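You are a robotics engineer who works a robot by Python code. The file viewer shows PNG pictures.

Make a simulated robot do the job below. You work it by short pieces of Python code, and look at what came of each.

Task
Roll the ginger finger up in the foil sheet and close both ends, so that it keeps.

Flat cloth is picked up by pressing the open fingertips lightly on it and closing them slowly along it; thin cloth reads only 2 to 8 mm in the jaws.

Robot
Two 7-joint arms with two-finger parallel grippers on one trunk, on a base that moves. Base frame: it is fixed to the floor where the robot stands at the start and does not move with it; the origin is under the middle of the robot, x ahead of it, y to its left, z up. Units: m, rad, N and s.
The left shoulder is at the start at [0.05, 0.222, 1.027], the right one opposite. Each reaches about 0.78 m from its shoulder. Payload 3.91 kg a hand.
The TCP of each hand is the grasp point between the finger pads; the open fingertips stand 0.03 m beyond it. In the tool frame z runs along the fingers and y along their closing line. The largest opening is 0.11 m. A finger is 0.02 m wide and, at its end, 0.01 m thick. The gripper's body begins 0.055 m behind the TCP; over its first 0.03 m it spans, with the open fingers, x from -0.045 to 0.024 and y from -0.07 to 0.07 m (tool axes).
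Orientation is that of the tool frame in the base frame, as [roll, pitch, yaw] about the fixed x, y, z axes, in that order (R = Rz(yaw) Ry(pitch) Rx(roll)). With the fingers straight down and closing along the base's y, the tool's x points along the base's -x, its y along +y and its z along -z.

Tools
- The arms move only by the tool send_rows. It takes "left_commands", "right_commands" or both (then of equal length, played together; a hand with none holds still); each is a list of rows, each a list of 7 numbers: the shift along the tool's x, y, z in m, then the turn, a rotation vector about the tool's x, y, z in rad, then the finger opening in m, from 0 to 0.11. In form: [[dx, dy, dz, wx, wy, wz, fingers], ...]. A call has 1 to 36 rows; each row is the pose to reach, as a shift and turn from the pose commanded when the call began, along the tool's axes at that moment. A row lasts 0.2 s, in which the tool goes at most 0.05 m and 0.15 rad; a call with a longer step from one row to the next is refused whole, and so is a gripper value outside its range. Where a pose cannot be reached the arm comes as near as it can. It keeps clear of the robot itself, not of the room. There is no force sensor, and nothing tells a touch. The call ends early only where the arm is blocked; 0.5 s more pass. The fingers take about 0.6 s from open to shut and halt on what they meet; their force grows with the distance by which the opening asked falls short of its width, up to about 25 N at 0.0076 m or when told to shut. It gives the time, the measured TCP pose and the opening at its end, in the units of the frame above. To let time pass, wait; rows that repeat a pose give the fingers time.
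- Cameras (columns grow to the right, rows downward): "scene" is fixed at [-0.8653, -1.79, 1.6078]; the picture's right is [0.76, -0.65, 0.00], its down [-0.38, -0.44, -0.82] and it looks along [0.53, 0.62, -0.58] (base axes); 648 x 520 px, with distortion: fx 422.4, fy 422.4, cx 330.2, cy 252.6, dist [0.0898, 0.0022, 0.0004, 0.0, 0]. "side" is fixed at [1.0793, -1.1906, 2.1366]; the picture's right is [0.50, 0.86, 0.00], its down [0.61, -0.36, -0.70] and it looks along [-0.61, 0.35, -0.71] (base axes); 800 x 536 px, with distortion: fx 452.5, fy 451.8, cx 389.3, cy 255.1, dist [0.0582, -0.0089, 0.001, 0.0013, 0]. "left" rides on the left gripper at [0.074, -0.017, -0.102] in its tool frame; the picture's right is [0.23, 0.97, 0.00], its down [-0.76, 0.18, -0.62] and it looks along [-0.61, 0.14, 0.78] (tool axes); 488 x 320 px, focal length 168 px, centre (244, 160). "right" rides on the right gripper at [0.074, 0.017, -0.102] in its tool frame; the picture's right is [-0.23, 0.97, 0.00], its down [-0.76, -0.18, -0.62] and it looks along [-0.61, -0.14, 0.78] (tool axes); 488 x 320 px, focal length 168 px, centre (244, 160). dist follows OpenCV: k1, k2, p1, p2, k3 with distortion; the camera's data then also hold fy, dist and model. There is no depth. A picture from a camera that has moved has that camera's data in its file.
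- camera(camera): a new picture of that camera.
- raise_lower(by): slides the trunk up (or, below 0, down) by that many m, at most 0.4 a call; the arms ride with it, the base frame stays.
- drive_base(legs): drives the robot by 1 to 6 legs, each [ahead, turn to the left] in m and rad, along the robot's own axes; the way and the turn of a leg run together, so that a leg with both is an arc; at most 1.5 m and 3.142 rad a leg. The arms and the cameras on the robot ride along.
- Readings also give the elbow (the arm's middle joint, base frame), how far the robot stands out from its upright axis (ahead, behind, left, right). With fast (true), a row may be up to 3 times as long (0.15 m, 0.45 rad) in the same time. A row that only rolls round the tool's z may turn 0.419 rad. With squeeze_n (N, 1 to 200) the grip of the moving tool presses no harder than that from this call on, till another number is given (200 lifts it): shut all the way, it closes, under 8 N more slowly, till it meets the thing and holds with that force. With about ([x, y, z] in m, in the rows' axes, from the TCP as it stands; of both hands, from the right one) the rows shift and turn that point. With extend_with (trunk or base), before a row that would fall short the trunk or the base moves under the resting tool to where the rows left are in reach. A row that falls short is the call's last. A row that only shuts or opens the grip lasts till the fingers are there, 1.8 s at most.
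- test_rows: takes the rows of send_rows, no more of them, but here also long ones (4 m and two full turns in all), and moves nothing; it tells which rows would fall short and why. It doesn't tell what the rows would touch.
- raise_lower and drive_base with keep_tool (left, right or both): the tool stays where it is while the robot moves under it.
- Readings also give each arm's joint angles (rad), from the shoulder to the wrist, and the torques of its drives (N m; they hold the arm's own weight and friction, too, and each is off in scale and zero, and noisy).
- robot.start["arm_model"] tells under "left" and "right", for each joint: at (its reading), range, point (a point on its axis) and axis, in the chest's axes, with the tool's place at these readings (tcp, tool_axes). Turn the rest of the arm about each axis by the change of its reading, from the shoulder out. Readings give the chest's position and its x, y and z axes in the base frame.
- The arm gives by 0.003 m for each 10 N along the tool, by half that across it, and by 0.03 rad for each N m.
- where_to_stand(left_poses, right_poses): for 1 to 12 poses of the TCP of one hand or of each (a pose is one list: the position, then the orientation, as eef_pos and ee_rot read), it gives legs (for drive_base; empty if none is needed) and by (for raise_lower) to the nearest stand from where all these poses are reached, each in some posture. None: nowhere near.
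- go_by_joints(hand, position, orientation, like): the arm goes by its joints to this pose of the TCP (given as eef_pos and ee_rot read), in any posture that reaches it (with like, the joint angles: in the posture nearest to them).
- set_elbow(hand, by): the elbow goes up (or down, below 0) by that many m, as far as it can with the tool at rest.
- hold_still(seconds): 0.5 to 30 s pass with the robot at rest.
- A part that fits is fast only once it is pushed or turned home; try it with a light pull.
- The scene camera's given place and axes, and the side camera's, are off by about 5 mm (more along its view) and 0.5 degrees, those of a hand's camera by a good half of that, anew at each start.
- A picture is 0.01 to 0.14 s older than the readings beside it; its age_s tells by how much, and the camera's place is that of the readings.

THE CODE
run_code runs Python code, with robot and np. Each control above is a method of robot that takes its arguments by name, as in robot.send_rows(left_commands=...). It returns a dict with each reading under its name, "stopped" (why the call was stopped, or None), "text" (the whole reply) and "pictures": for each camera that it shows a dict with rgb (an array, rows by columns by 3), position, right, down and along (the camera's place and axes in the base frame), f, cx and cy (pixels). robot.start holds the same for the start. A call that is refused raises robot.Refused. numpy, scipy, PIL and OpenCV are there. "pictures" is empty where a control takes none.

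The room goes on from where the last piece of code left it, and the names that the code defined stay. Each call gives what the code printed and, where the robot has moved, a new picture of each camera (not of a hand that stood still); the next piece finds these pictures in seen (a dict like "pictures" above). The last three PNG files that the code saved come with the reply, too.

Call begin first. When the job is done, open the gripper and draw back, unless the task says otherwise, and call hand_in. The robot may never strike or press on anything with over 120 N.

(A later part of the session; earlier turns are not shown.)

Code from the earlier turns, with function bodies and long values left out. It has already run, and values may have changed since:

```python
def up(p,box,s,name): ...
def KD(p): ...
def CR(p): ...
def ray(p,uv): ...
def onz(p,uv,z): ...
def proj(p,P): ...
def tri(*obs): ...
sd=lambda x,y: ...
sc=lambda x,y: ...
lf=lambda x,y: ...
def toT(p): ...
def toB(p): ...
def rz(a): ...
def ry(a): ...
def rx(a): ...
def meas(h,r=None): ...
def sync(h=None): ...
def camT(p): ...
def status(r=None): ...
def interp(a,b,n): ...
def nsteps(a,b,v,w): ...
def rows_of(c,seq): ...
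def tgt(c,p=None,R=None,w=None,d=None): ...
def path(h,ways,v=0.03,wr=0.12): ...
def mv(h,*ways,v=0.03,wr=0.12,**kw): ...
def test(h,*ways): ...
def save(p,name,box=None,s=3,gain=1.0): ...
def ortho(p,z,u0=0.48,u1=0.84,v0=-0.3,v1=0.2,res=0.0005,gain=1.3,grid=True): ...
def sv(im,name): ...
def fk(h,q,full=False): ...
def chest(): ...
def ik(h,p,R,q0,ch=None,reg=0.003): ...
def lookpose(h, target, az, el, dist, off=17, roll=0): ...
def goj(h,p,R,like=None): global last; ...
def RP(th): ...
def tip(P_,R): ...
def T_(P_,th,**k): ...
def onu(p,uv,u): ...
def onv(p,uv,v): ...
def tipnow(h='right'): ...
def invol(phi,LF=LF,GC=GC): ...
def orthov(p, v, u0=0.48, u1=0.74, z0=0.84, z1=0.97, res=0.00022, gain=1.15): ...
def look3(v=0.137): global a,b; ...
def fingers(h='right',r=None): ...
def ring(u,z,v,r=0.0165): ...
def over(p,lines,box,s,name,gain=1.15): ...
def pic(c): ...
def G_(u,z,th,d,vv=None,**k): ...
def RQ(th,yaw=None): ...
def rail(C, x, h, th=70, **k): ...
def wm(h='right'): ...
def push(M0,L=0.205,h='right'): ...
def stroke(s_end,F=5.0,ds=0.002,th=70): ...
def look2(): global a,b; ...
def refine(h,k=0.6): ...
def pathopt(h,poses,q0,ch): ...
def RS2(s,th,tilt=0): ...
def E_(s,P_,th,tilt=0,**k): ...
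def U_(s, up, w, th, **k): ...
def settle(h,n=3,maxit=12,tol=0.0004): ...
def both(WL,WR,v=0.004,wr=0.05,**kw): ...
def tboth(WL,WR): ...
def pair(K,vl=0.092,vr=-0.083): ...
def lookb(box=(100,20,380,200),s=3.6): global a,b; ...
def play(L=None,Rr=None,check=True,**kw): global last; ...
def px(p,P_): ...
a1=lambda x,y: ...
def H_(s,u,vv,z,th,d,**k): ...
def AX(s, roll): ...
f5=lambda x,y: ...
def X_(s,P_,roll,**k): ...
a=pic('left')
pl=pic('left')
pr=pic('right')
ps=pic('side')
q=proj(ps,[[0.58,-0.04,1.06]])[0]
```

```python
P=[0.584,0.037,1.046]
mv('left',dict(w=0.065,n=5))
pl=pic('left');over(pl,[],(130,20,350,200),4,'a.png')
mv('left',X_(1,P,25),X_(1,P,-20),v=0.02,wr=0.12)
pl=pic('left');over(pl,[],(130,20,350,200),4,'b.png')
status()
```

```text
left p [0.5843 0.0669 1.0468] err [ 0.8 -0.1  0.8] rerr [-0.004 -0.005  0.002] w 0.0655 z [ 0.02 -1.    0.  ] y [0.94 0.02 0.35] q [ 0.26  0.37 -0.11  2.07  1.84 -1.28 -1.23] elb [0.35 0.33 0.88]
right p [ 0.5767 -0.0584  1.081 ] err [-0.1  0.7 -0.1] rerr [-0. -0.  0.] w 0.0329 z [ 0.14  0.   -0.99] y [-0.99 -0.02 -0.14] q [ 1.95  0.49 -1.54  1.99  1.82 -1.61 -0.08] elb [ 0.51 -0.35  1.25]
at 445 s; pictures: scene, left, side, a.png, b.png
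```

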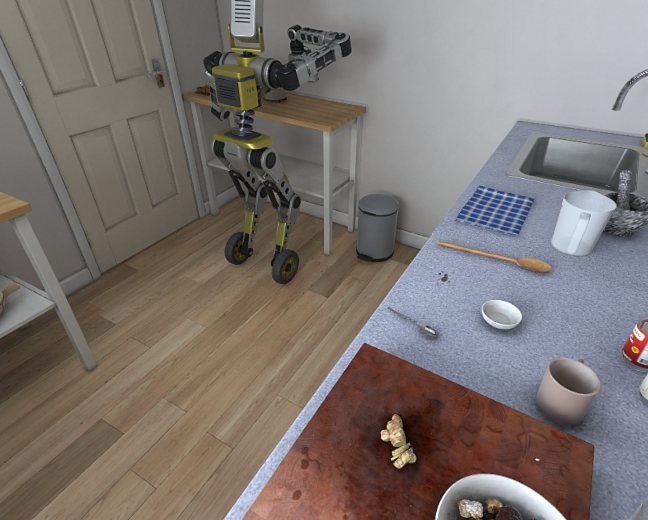

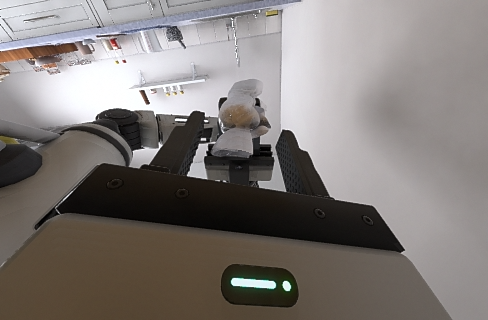

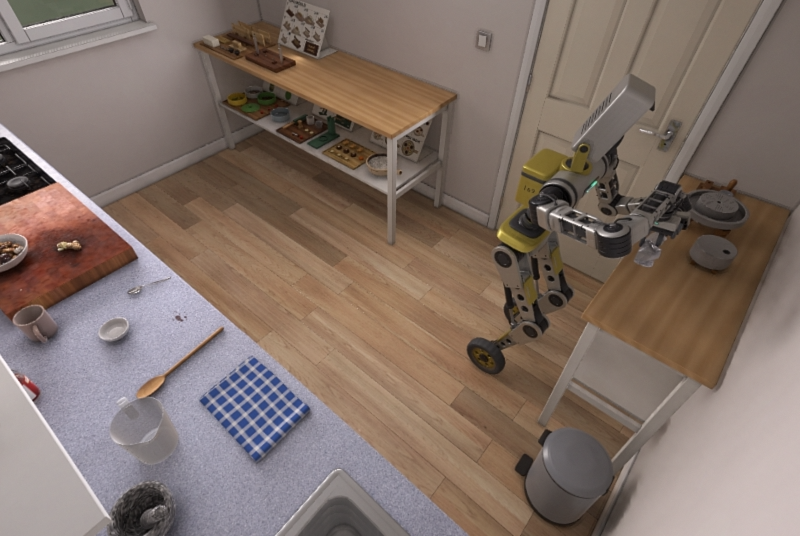

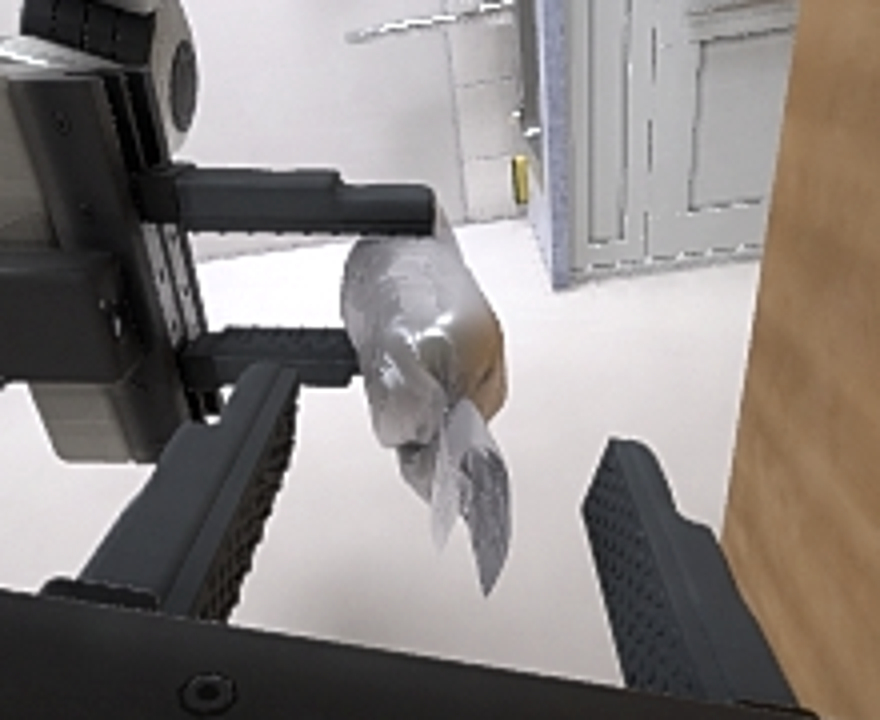

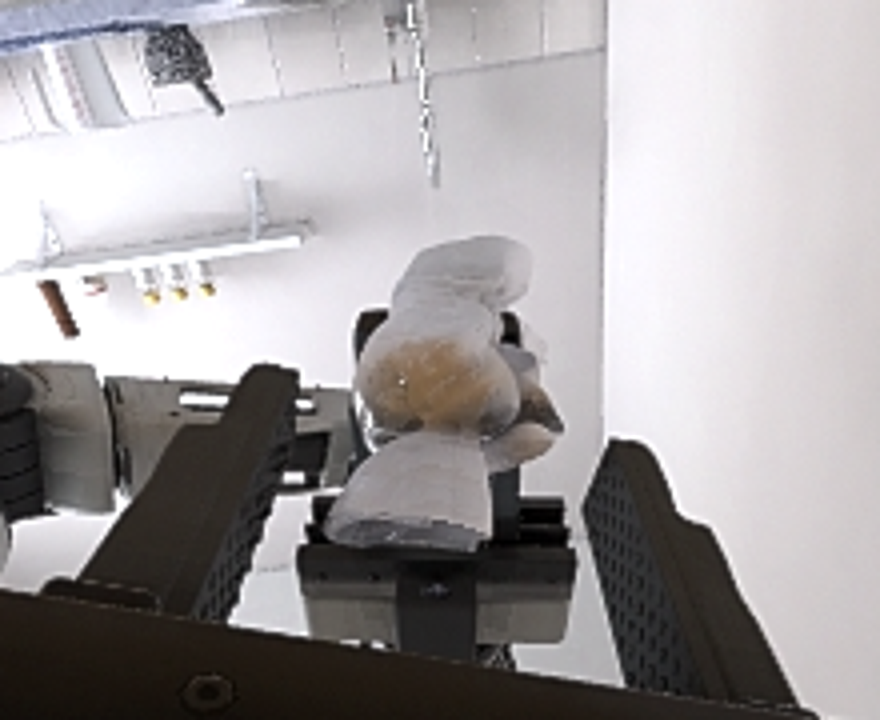

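```python
mv('left',dict(w=0.0,n=8),dict(n=4),squeeze_n=12)
status()
pl=pic('left');over(pl,[],(130,20,350,200),4,'a.png')
def twist(h,s,P0,P1,r0,r1,step=6):
    n=int(np.ceil(abs(r1-r0)/step))
    W=[X_(s,np.array(P0)+(np.array(P1)-np.array(P0))*i/n,r0+(r1-r0)*i/n) for i in range(1,n+1)]
    mv(h,*W,v=0.02,wr=0.14)
twist('left',1,P,[0.584,0.036,1.046],-20,100)
status()
pl=pic('left');over(pl,[],(130,20,350,200),4,'b.png')
pr=pic('right');over(pr,[],(60,0,360,220),3,'c.png')
```

```text
left p [0.5842 0.0666 1.0468] err [ 0.7 -0.4  0.8] rerr [ 0.002 -0.001  0.004] w 0.0023 z [ 0.02 -1.   -0.  ] y [0.94 0.02 0.34] q [ 0.26  0.38 -0.12  2.07  1.84 -1.28 -1.22] elb [0.35 0.33 0.88]
right p [ 0.5767 -0.0584  1.081 ] err [-0.1  0.7 -0.1] rerr [-0.    -0.002  0.   ] w 0.0329 z [ 0.14  0.   -0.99] y [-0.99 -0.02 -0.14] q [ 1.95  0.49 -1.54  1.99  1.82 -1.61 -0.08] elb [ 0.51 -0.35  1.25]
left p [0.5839 0.0657 1.0448] err [ 0.4 -0.3 -1.2] rerr [ 0.002 -0.007 -0.002] w 0.0022 z [ 0.01 -1.   -0.  ] y [-0.17 -0.   -0.99] q [ 0.32  0.62 -0.31  2.07  2.04 -1.04  0.76] elb [0.36 0.39 0.92]
right p [ 0.5768 -0.0584  1.0811] err [0.  0.7 0. ] rerr [ 0.002 -0.     0.   ] w 0.0329 z [ 0.14  0.01 -0.99] y [-0.99 -0.02 -0.14] q [ 1.95  0.49 -1.54  1.99  1.82 -1.61 -0.08] elb [ 0.51 -0.35  1.25]
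at 458 s; pictures: scene, left, side, a.png, b.png, c.png
```

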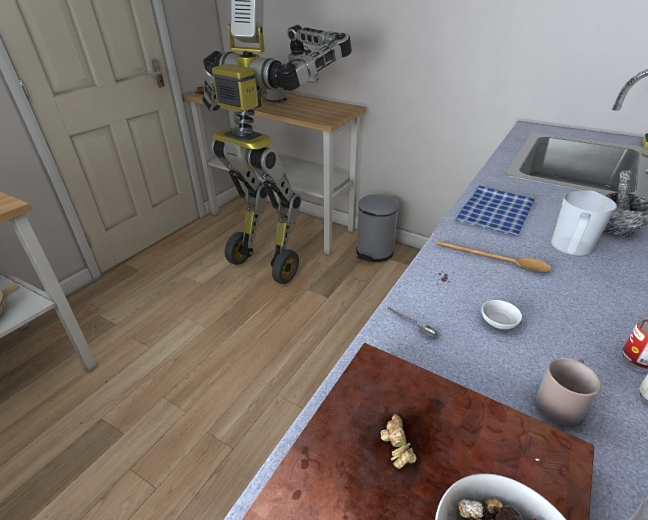

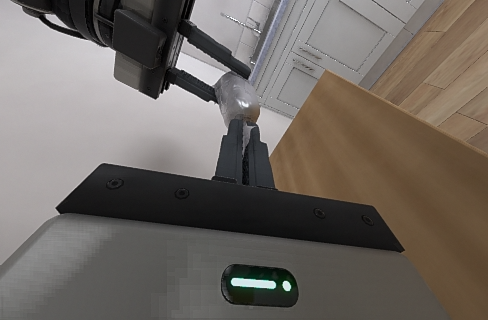

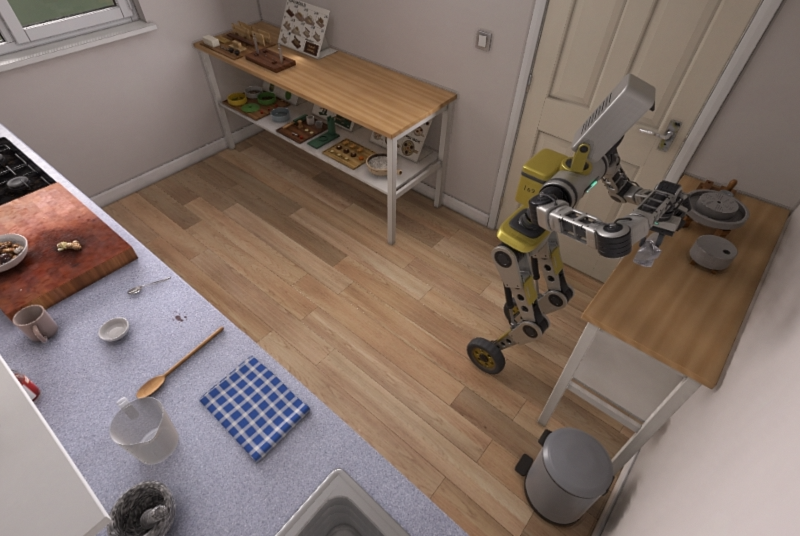

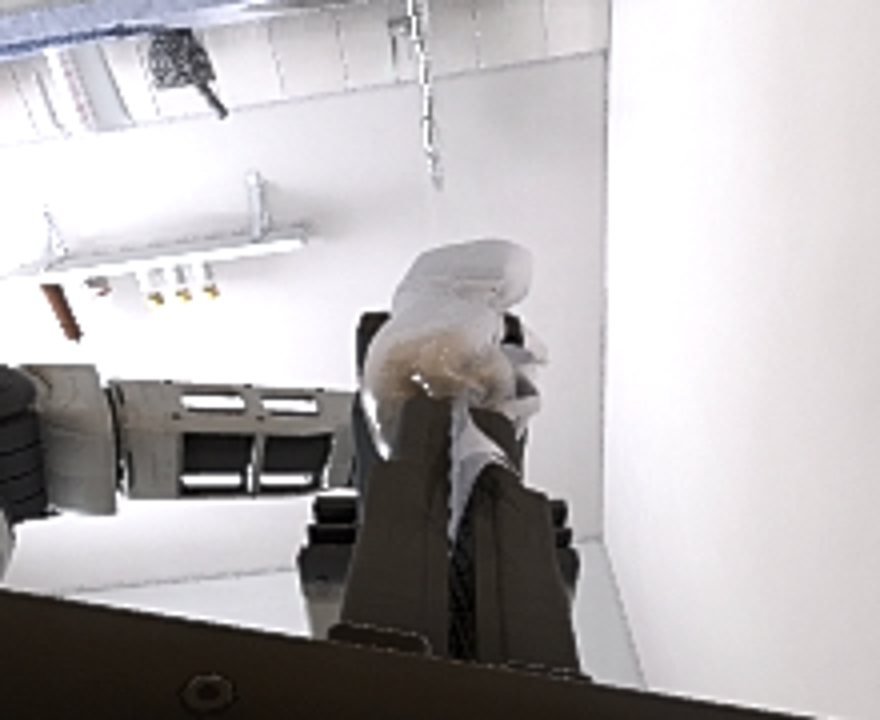

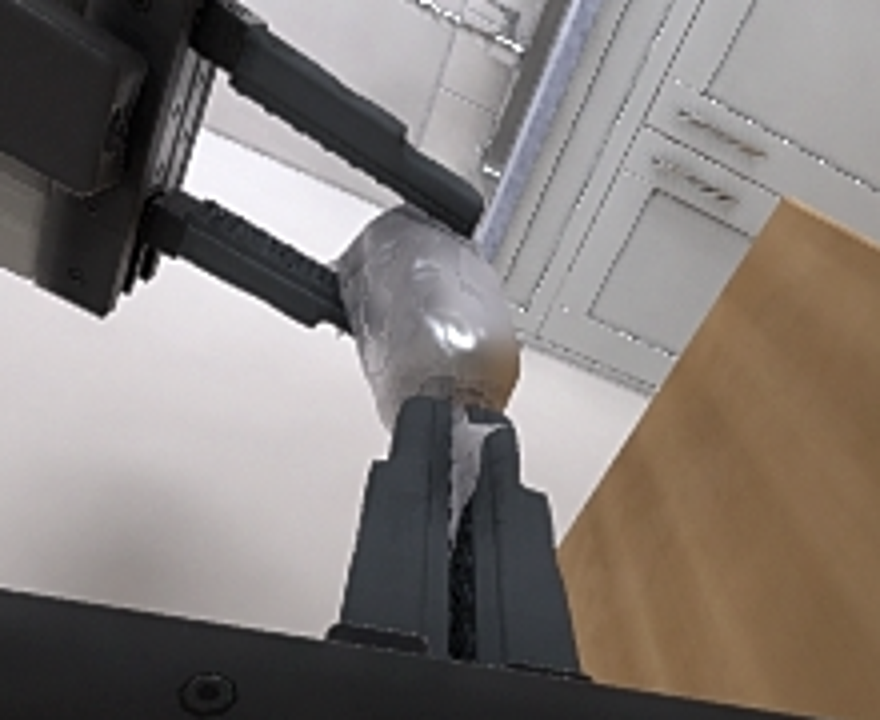

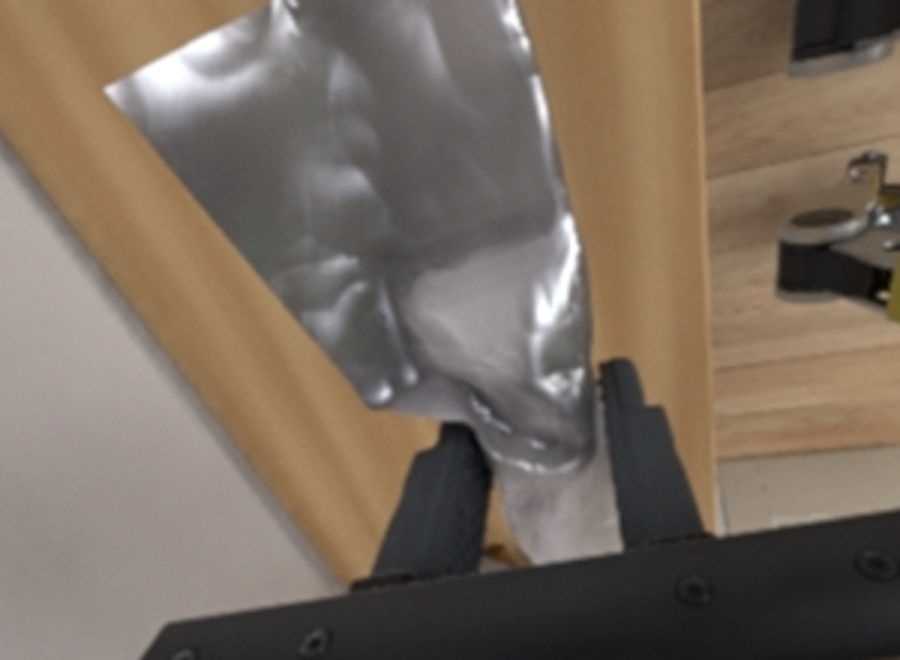

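```python
twist('left',1,[0.584,0.036,1.046],[0.584,0.035,1.046],100,160)
pl=pic('left');over(pl,[],(130,20,350,200),4,'a.png')
twist('left',1,[0.584,0.035,1.046],[0.584,0.034,1.046],160,220)
status()
pl=pic('left');over(pl,[],(130,20,350,200),4,'b.png')
pr=pic('right');over(pr,[],(60,0,360,220),3,'c.png')
```

```text
left p [0.5846 0.0638 1.0468] err [ 1.  -0.2  0.8] rerr [ 0.002 -0.001 -0.002] w 0.0022 z [ 0.01 -1.   -0.  ] y [-0.77 -0.01  0.64] q [ 0.53  0.91 -0.66  2.07  2.37 -0.77  2.62] elb [0.38 0.45 0.98]
right p [ 0.577  -0.0584  1.0811] err [0.3 0.7 0. ] rerr [ 0.003 -0.001 -0.006] w 0.0329 z [ 0.14  0.01 -0.99] y [-0.99 -0.01 -0.14] q [ 1.95  0.49 -1.55  1.99  1.82 -1.6  -0.08] elb [ 0.51 -0.35  1.25]
at 463 s; pictures: scene, left, side, a.png, b.png, c.png
```

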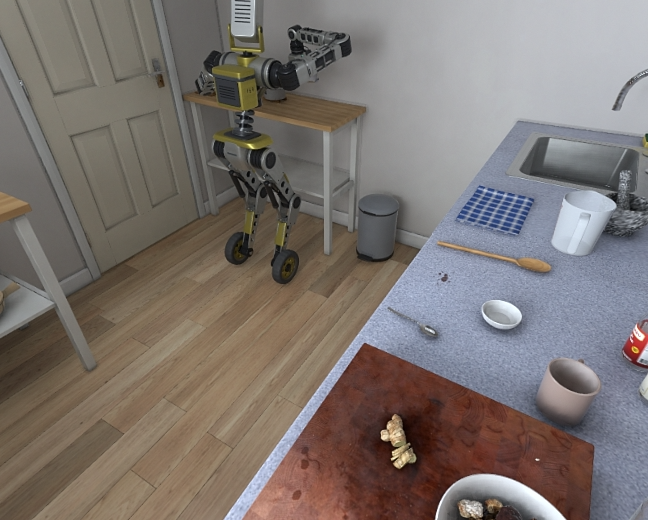

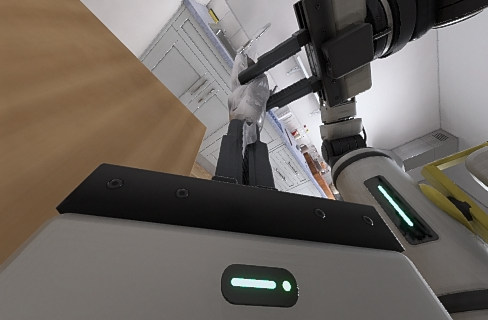

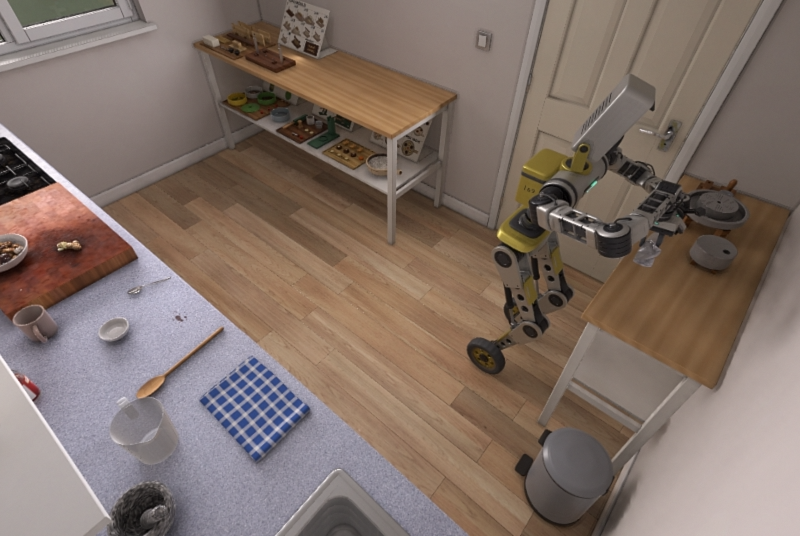

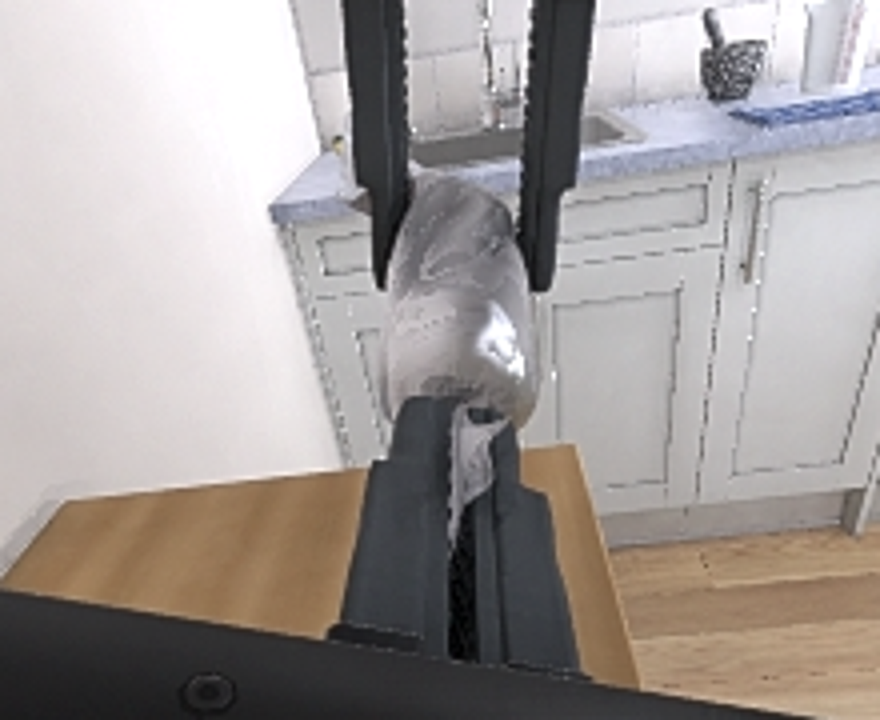

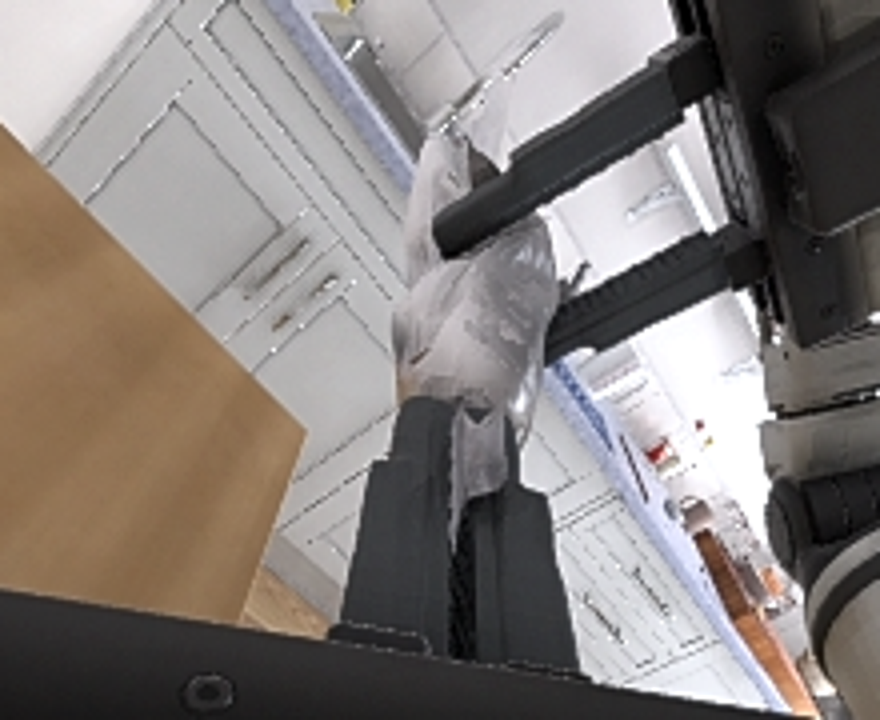

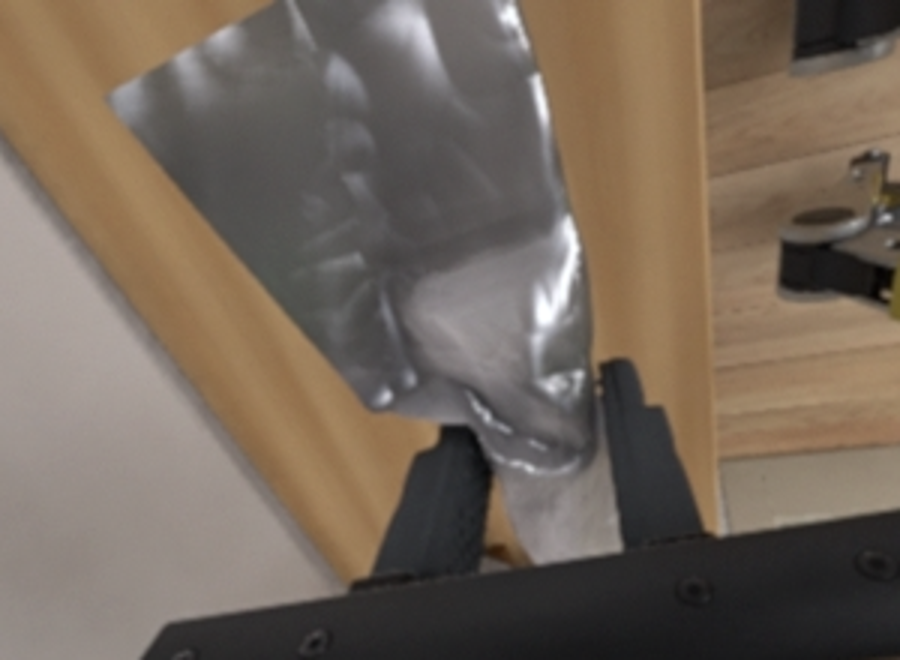

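```python
mv('left',dict(n=3),dict(w=0.02,n=6),dict(w=0.075,n=5))
pl=pic('left');over(pl,[],(130,20,350,200),4,'a.png')
mv('left',X_(1,[0.584,0.045,1.046],180),v=0.02,wr=0.12)
pl=pic('left');over(pl,[],(130,20,350,200),4,'b.png')
mv('left',X_(1,[0.584,0.045,1.046],135),X_(1,[0.584,0.045,1.046],90),v=0.02,wr=0.12)
pl=pic('left');over(pl,[],(130,20,350,200),4,'c.png')
status()
```

```text
left p [0.5844 0.0742 1.0474] err [ 0.8 -0.8  1.4] rerr [ 0.003 -0.005  0.001] w 0.075 z [ 0.02 -1.   -0.  ] y [ 0.  0. -1.] q [ 0.29  0.59 -0.24  2.06  2.02 -1.1   0.6 ] elb [0.35 0.39 0.91]
right p [ 0.5767 -0.0584  1.081 ] err [-0.1  0.7 -0.1] rerr [-0.    -0.     0.001] w 0.0329 z [ 0.14  0.   -0.99] y [-0.99 -0.02 -0.14] q [ 1.95  0.49 -1.54  1.99  1.82 -1.61 -0.08] elb [ 0.51 -0.35  1.25]
at 471 s; pictures: scene, left, side, a.png, b.png, c.png
```

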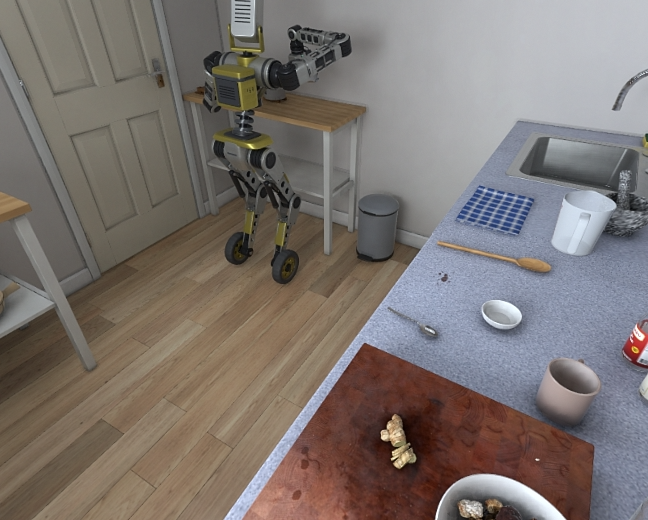

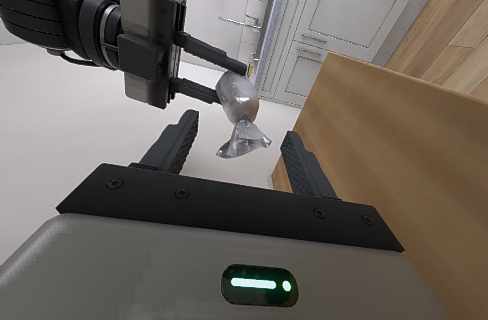

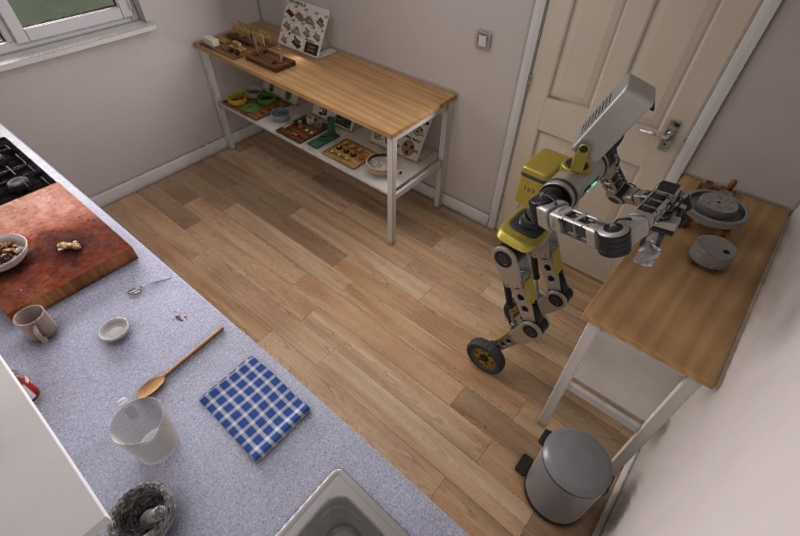

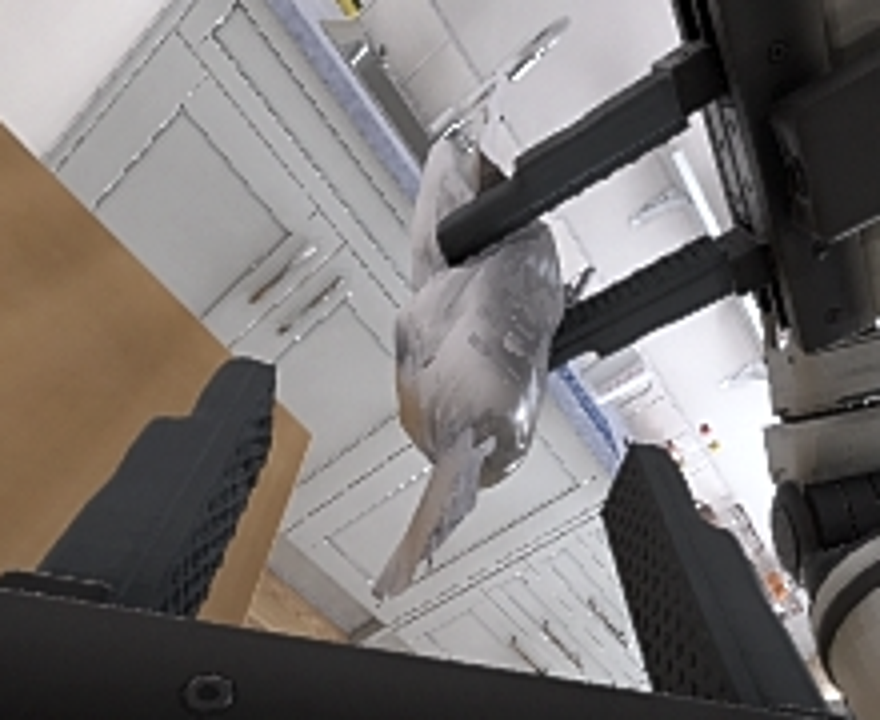

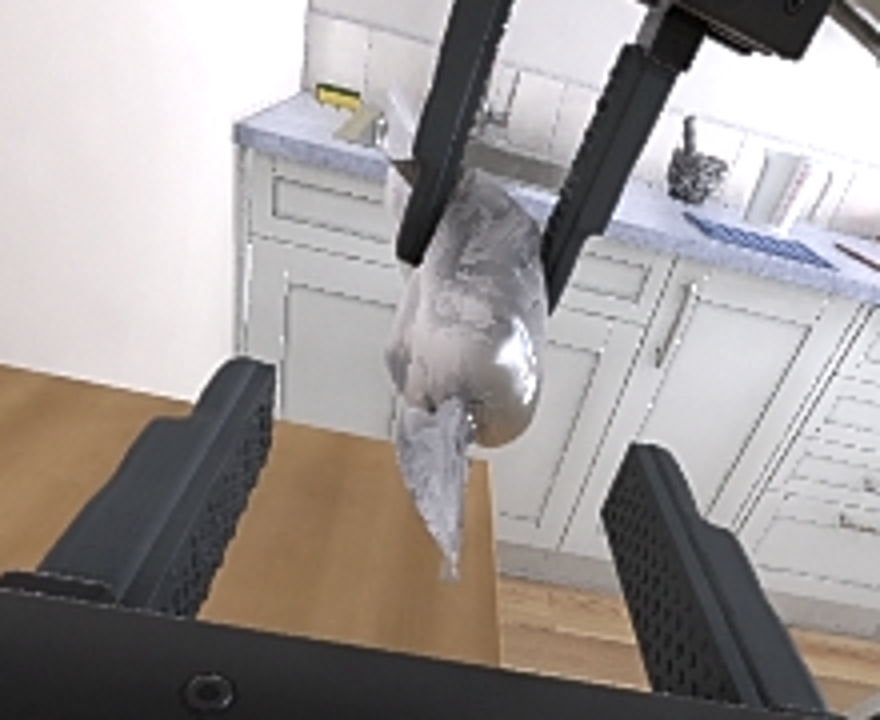

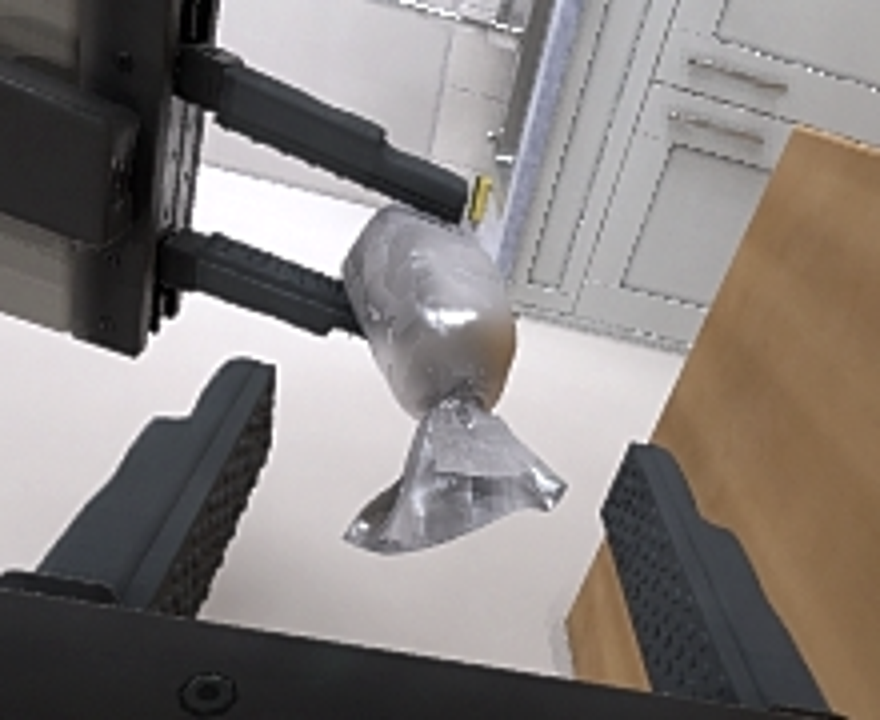

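```python
W=[X_(1,[0.584,0.05,1.046],45),X_(1,[0.584,0.05,1.046],-8),E_(1,[0.578,0.035,1.085],8,60),E_(1,[0.577,0.010,1.088],8,45)]
print(test('left',*W,E_(1,[0.5825,-0.031,1.047],8,45)))
mv('left',*W,v=0.015,wr=0.1)
status()
pl=pic('left')
ax=np.array([[0.58,-0.094,1.065],[0.58,-0.058,1.06],[0.583,0.016,1.049]])
over(pl,[ax,ring(0.5815,1.055,-0.023,0.017),ring(0.58,1.06,-0.058,0.017)],(100,0,400,220),3.2,'a.png')
```

```text
every row is in reach
None
left p [0.5737 0.0319 1.1105] err [-0.   0.7  1.5] rerr [ 0.005 -0.002  0.003] w 0.075 z [ 0.11 -0.7  -0.7 ] y [0.99 0.02 0.14] q [ 1.04  0.47 -0.55  2.17  1.52 -1.65 -0.19] elb [0.5  0.35 1.02]
right p [ 0.5766 -0.0583  1.081 ] err [-0.1  0.8 -0.1] rerr [-0.    -0.     0.003] w 0.0329 z [ 0.14  0.   -0.99] y [-0.99 -0.02 -0.14] q [ 1.95  0.49 -1.54  1.99  1.82 -1.61 -0.08] elb [ 0.51 -0.35  1.25]
at 477 s; pictures: scene, left, side, a.png
```

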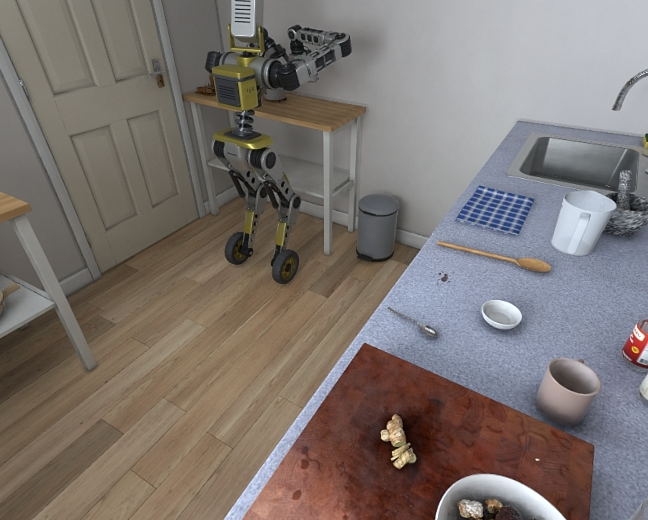

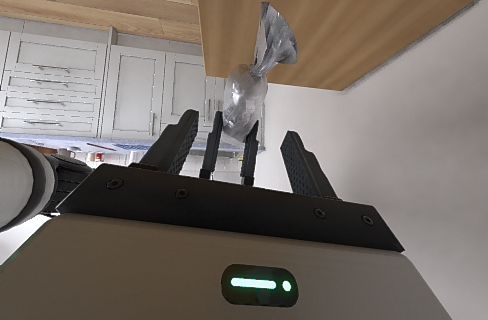

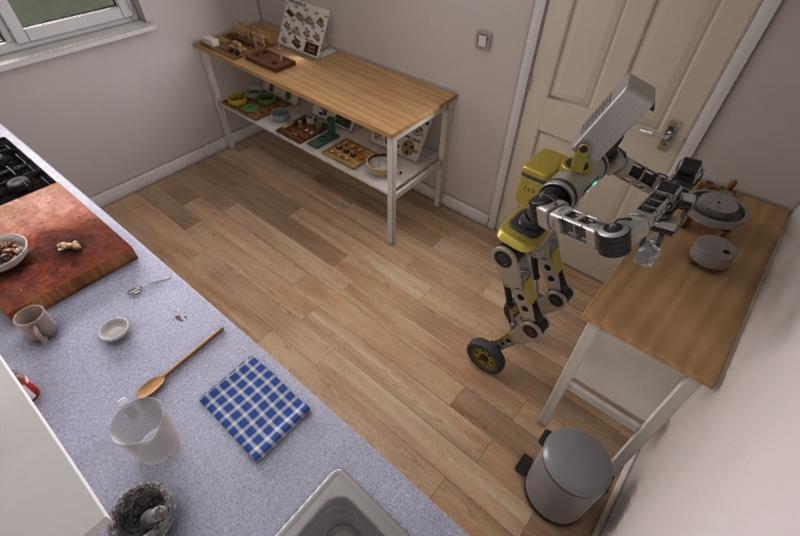

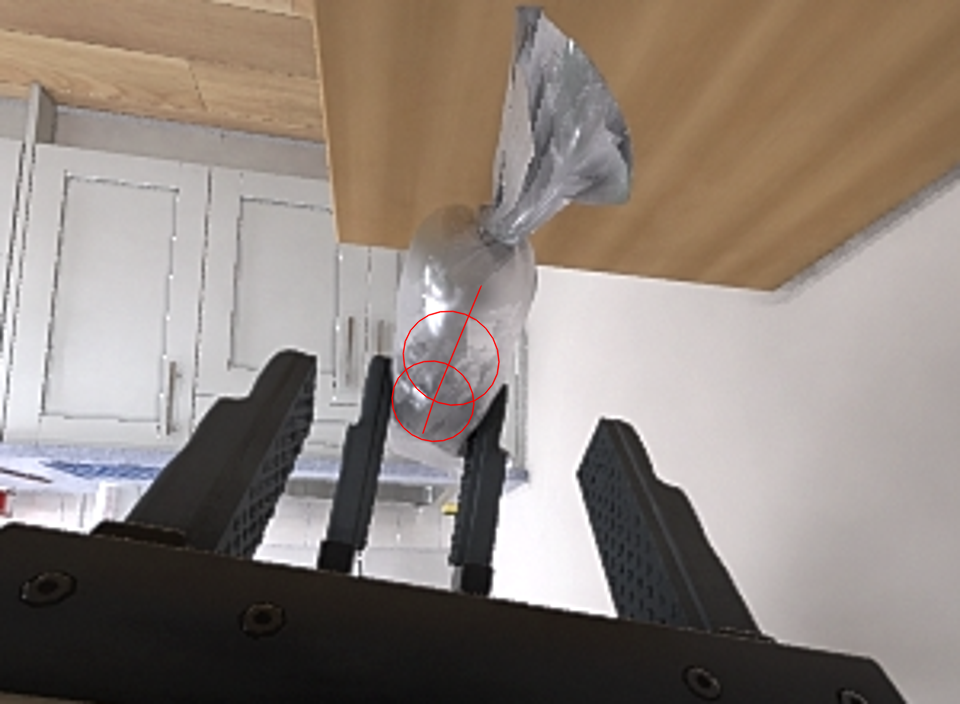

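```python
pA=pl
mv('left',E_(1,[0.579,-0.005,1.072],8,45),v=0.01)
pB=pic('left')
over(pB,[ax,ring(0.5815,1.055,-0.023,0.017),ring(0.58,1.06,-0.058,0.017)],(100,0,400,220),3.2,'a.png')
for k in pA: 
    if k!='rgb': print(k,pA[k],pB[k])
```

```text
position [0.55200343 0.15627794 1.1272    ] [0.55480508 0.13983164 1.1125    ]
right [ 0.98382322  0.17818745 -0.0204    ] [ 0.98409523  0.1764194  -0.0204    ]
down [ 0.0390806  -0.10226494  0.994     ] [ 0.03828838 -0.09917424  0.9943    ]
along [ 0.17503217 -0.97860746 -0.1075    ] [ 0.17333212 -0.97932148 -0.1044    ]
f 168.2 168.2
cx 242.0 242.0
cy 158.0 158.0
age_s 0.103 0.082
at 478 s; pictures: scene, left, side, a.png
```

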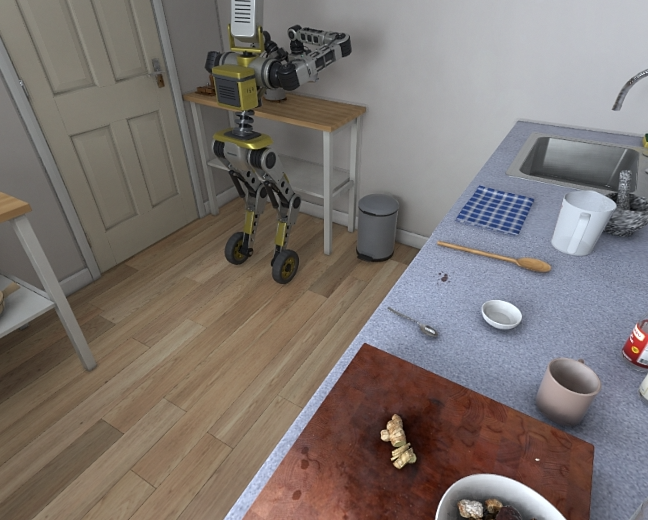

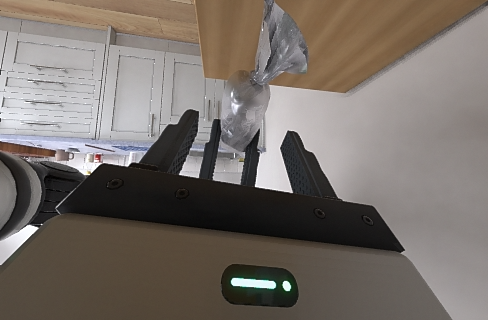

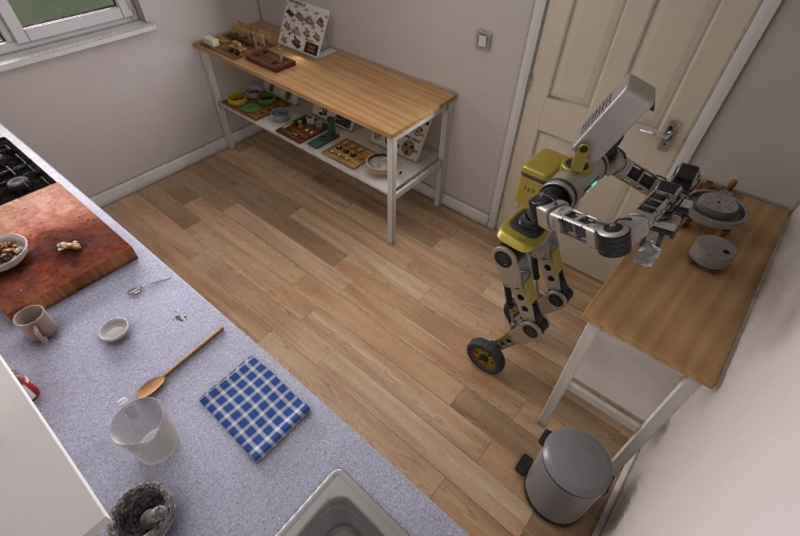

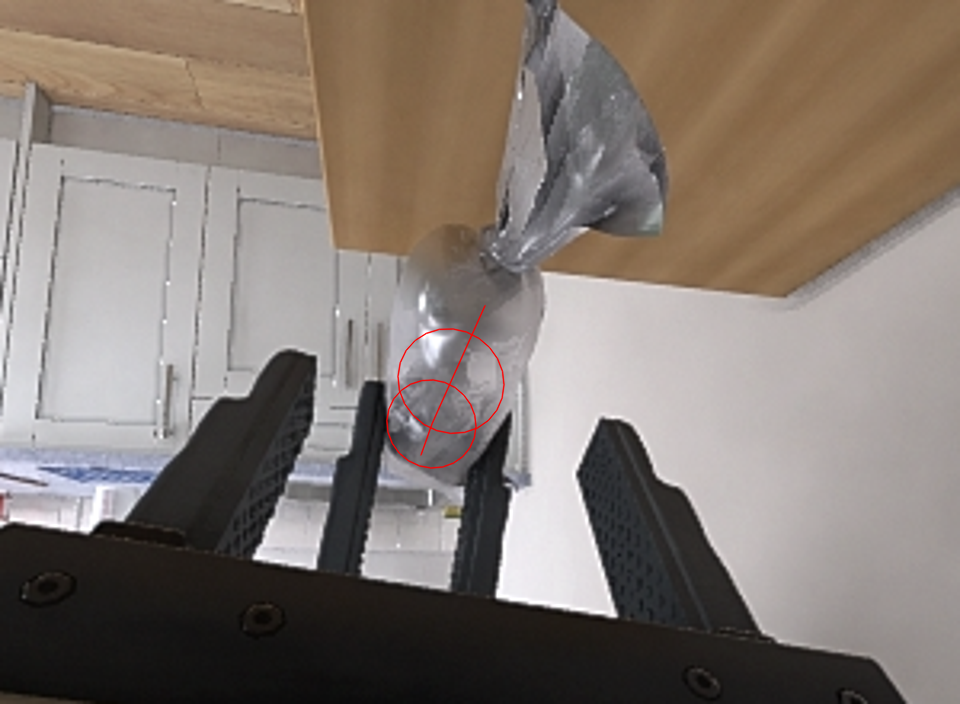

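```python
mv('left',dict(w=0.062,n=2),E_(1,[0.583,-0.030,1.045],8,45),v=0.008)
refine('left',1)
pB=pic('left')
over(pB,[ax,ring(0.5815,1.055,-0.023,0.017),ring(0.58,1.06,-0.058,0.017)],(100,0,400,220),3.2,'a.png')
pr=pic('right');over(pr,[],(60,0,360,220),3,'c.png')
status()
```

```text
left p [ 0.5809 -0.0088  1.066 ] err [0. 0. 0.] rerr [-0. -0. -0.] w 0.0617 z [ 0.11 -0.7  -0.7 ] y [0.99 0.01 0.14] q [ 0.97  0.4  -0.68  2.14  1.35 -1.56 -0.22] elb [0.5  0.32 1.  ]
right p [ 0.5767 -0.0585  1.081 ] err [-0.1  0.6 -0.1] rerr [-0.    -0.     0.001] w 0.0329 z [ 0.14  0.   -0.99] y [-0.99 -0.02 -0.14] q [ 1.95  0.49 -1.54  1.99  1.82 -1.61 -0.08] elb [ 0.51 -0.35  1.25]
at 480 s; pictures: scene, left, side, a.png, c.png
```

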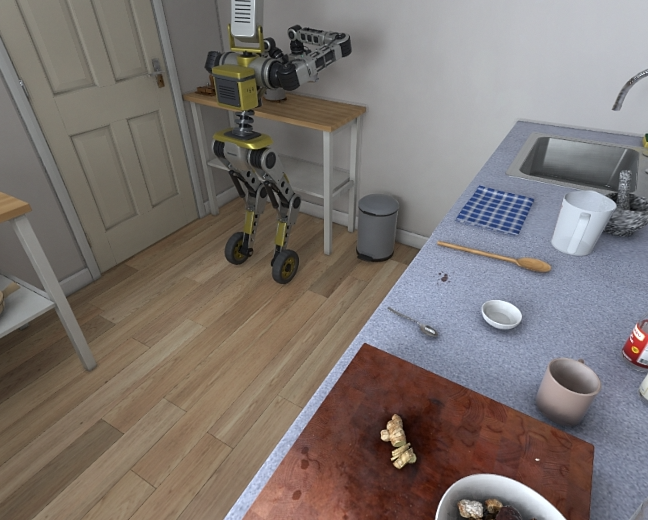

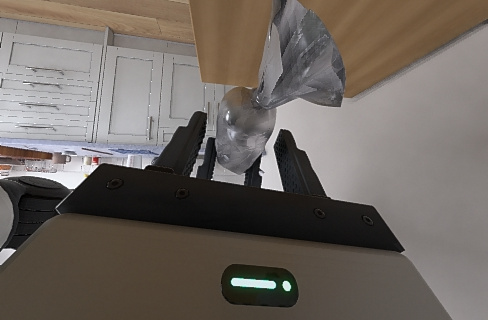

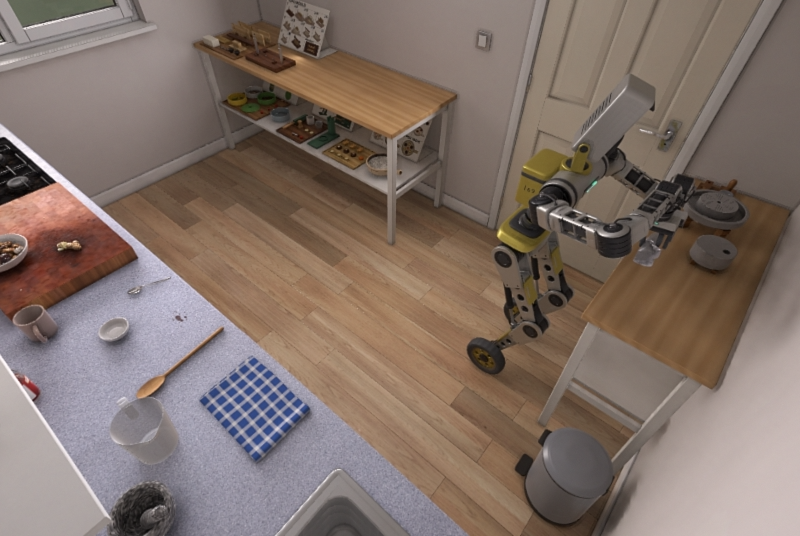

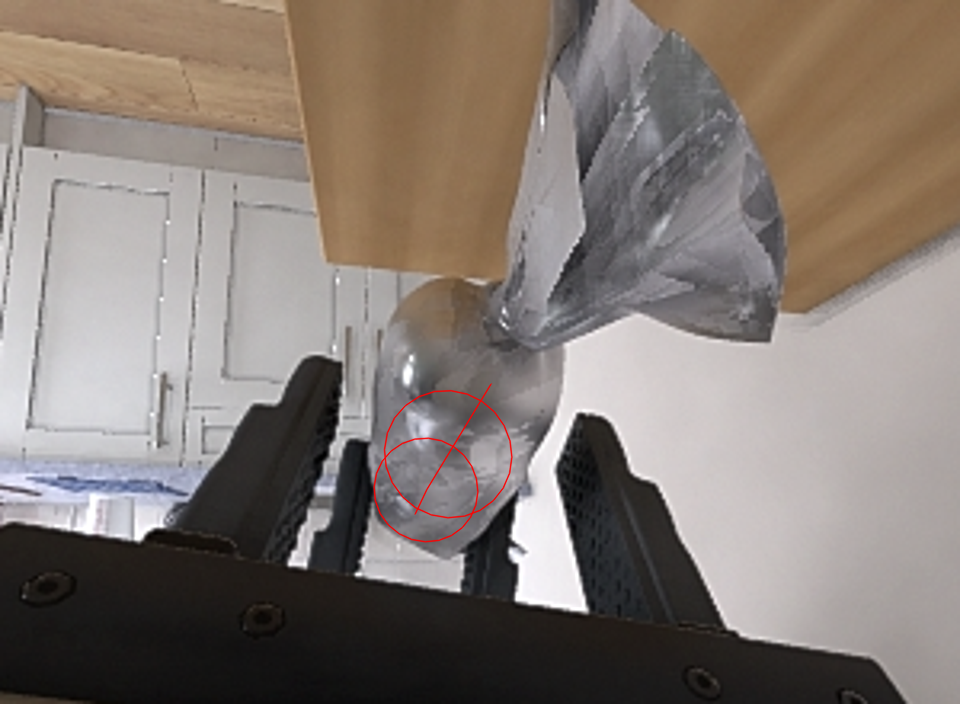

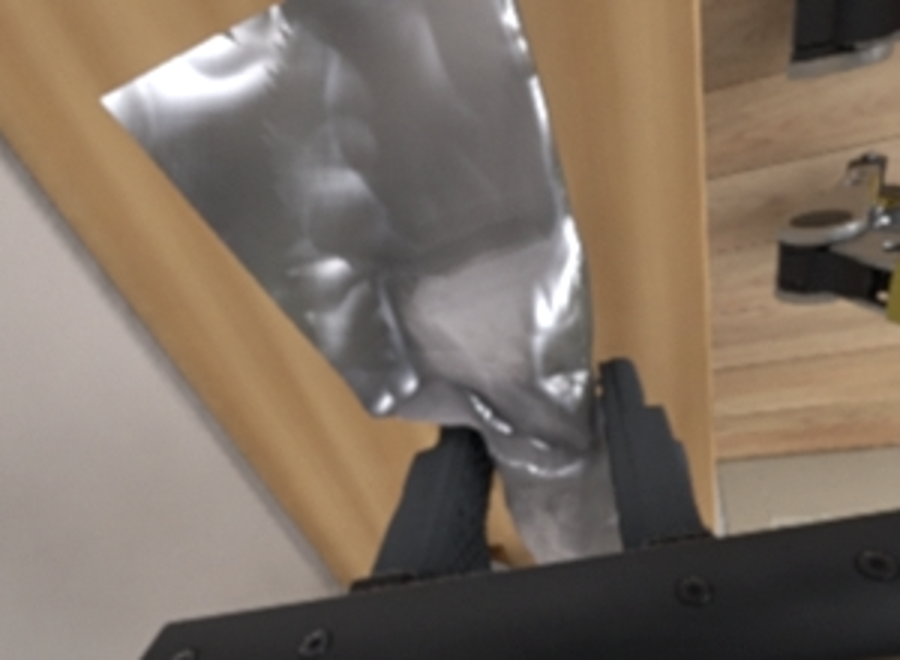

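```python
mv('left',dict(w=0.042,n=4),dict(w=0.02,n=8),dict(n=3),squeeze_n=18)
status()
pB=pic('left')
over(pB,[],(100,0,400,220),3.2,'a.png')
pr=pic('right');over(pr,[],(60,0,360,220),3,'c.png')
```

```text
left p [ 0.5785 -0.0091  1.0657] err [-2.4 -0.3 -0.3] rerr [-0.008 -0.003  0.003] w 0.0352 z [ 0.11 -0.71 -0.7 ] y [0.99 0.02 0.14] q [ 0.96  0.4  -0.68  2.15  1.35 -1.55 -0.22] elb [0.5  0.33 1.  ]
right p [ 0.5773 -0.0581  1.0812] err [0.5 1.  0.1] rerr [ 0.002 -0.005 -0.004] w 0.0329 z [ 0.15  0.01 -0.99] y [-0.99 -0.01 -0.15] q [ 1.95  0.49 -1.55  1.99  1.82 -1.6  -0.08] elb [ 0.51 -0.35  1.25]
at 484 s; pictures: scene, left, side, a.png, c.png
```

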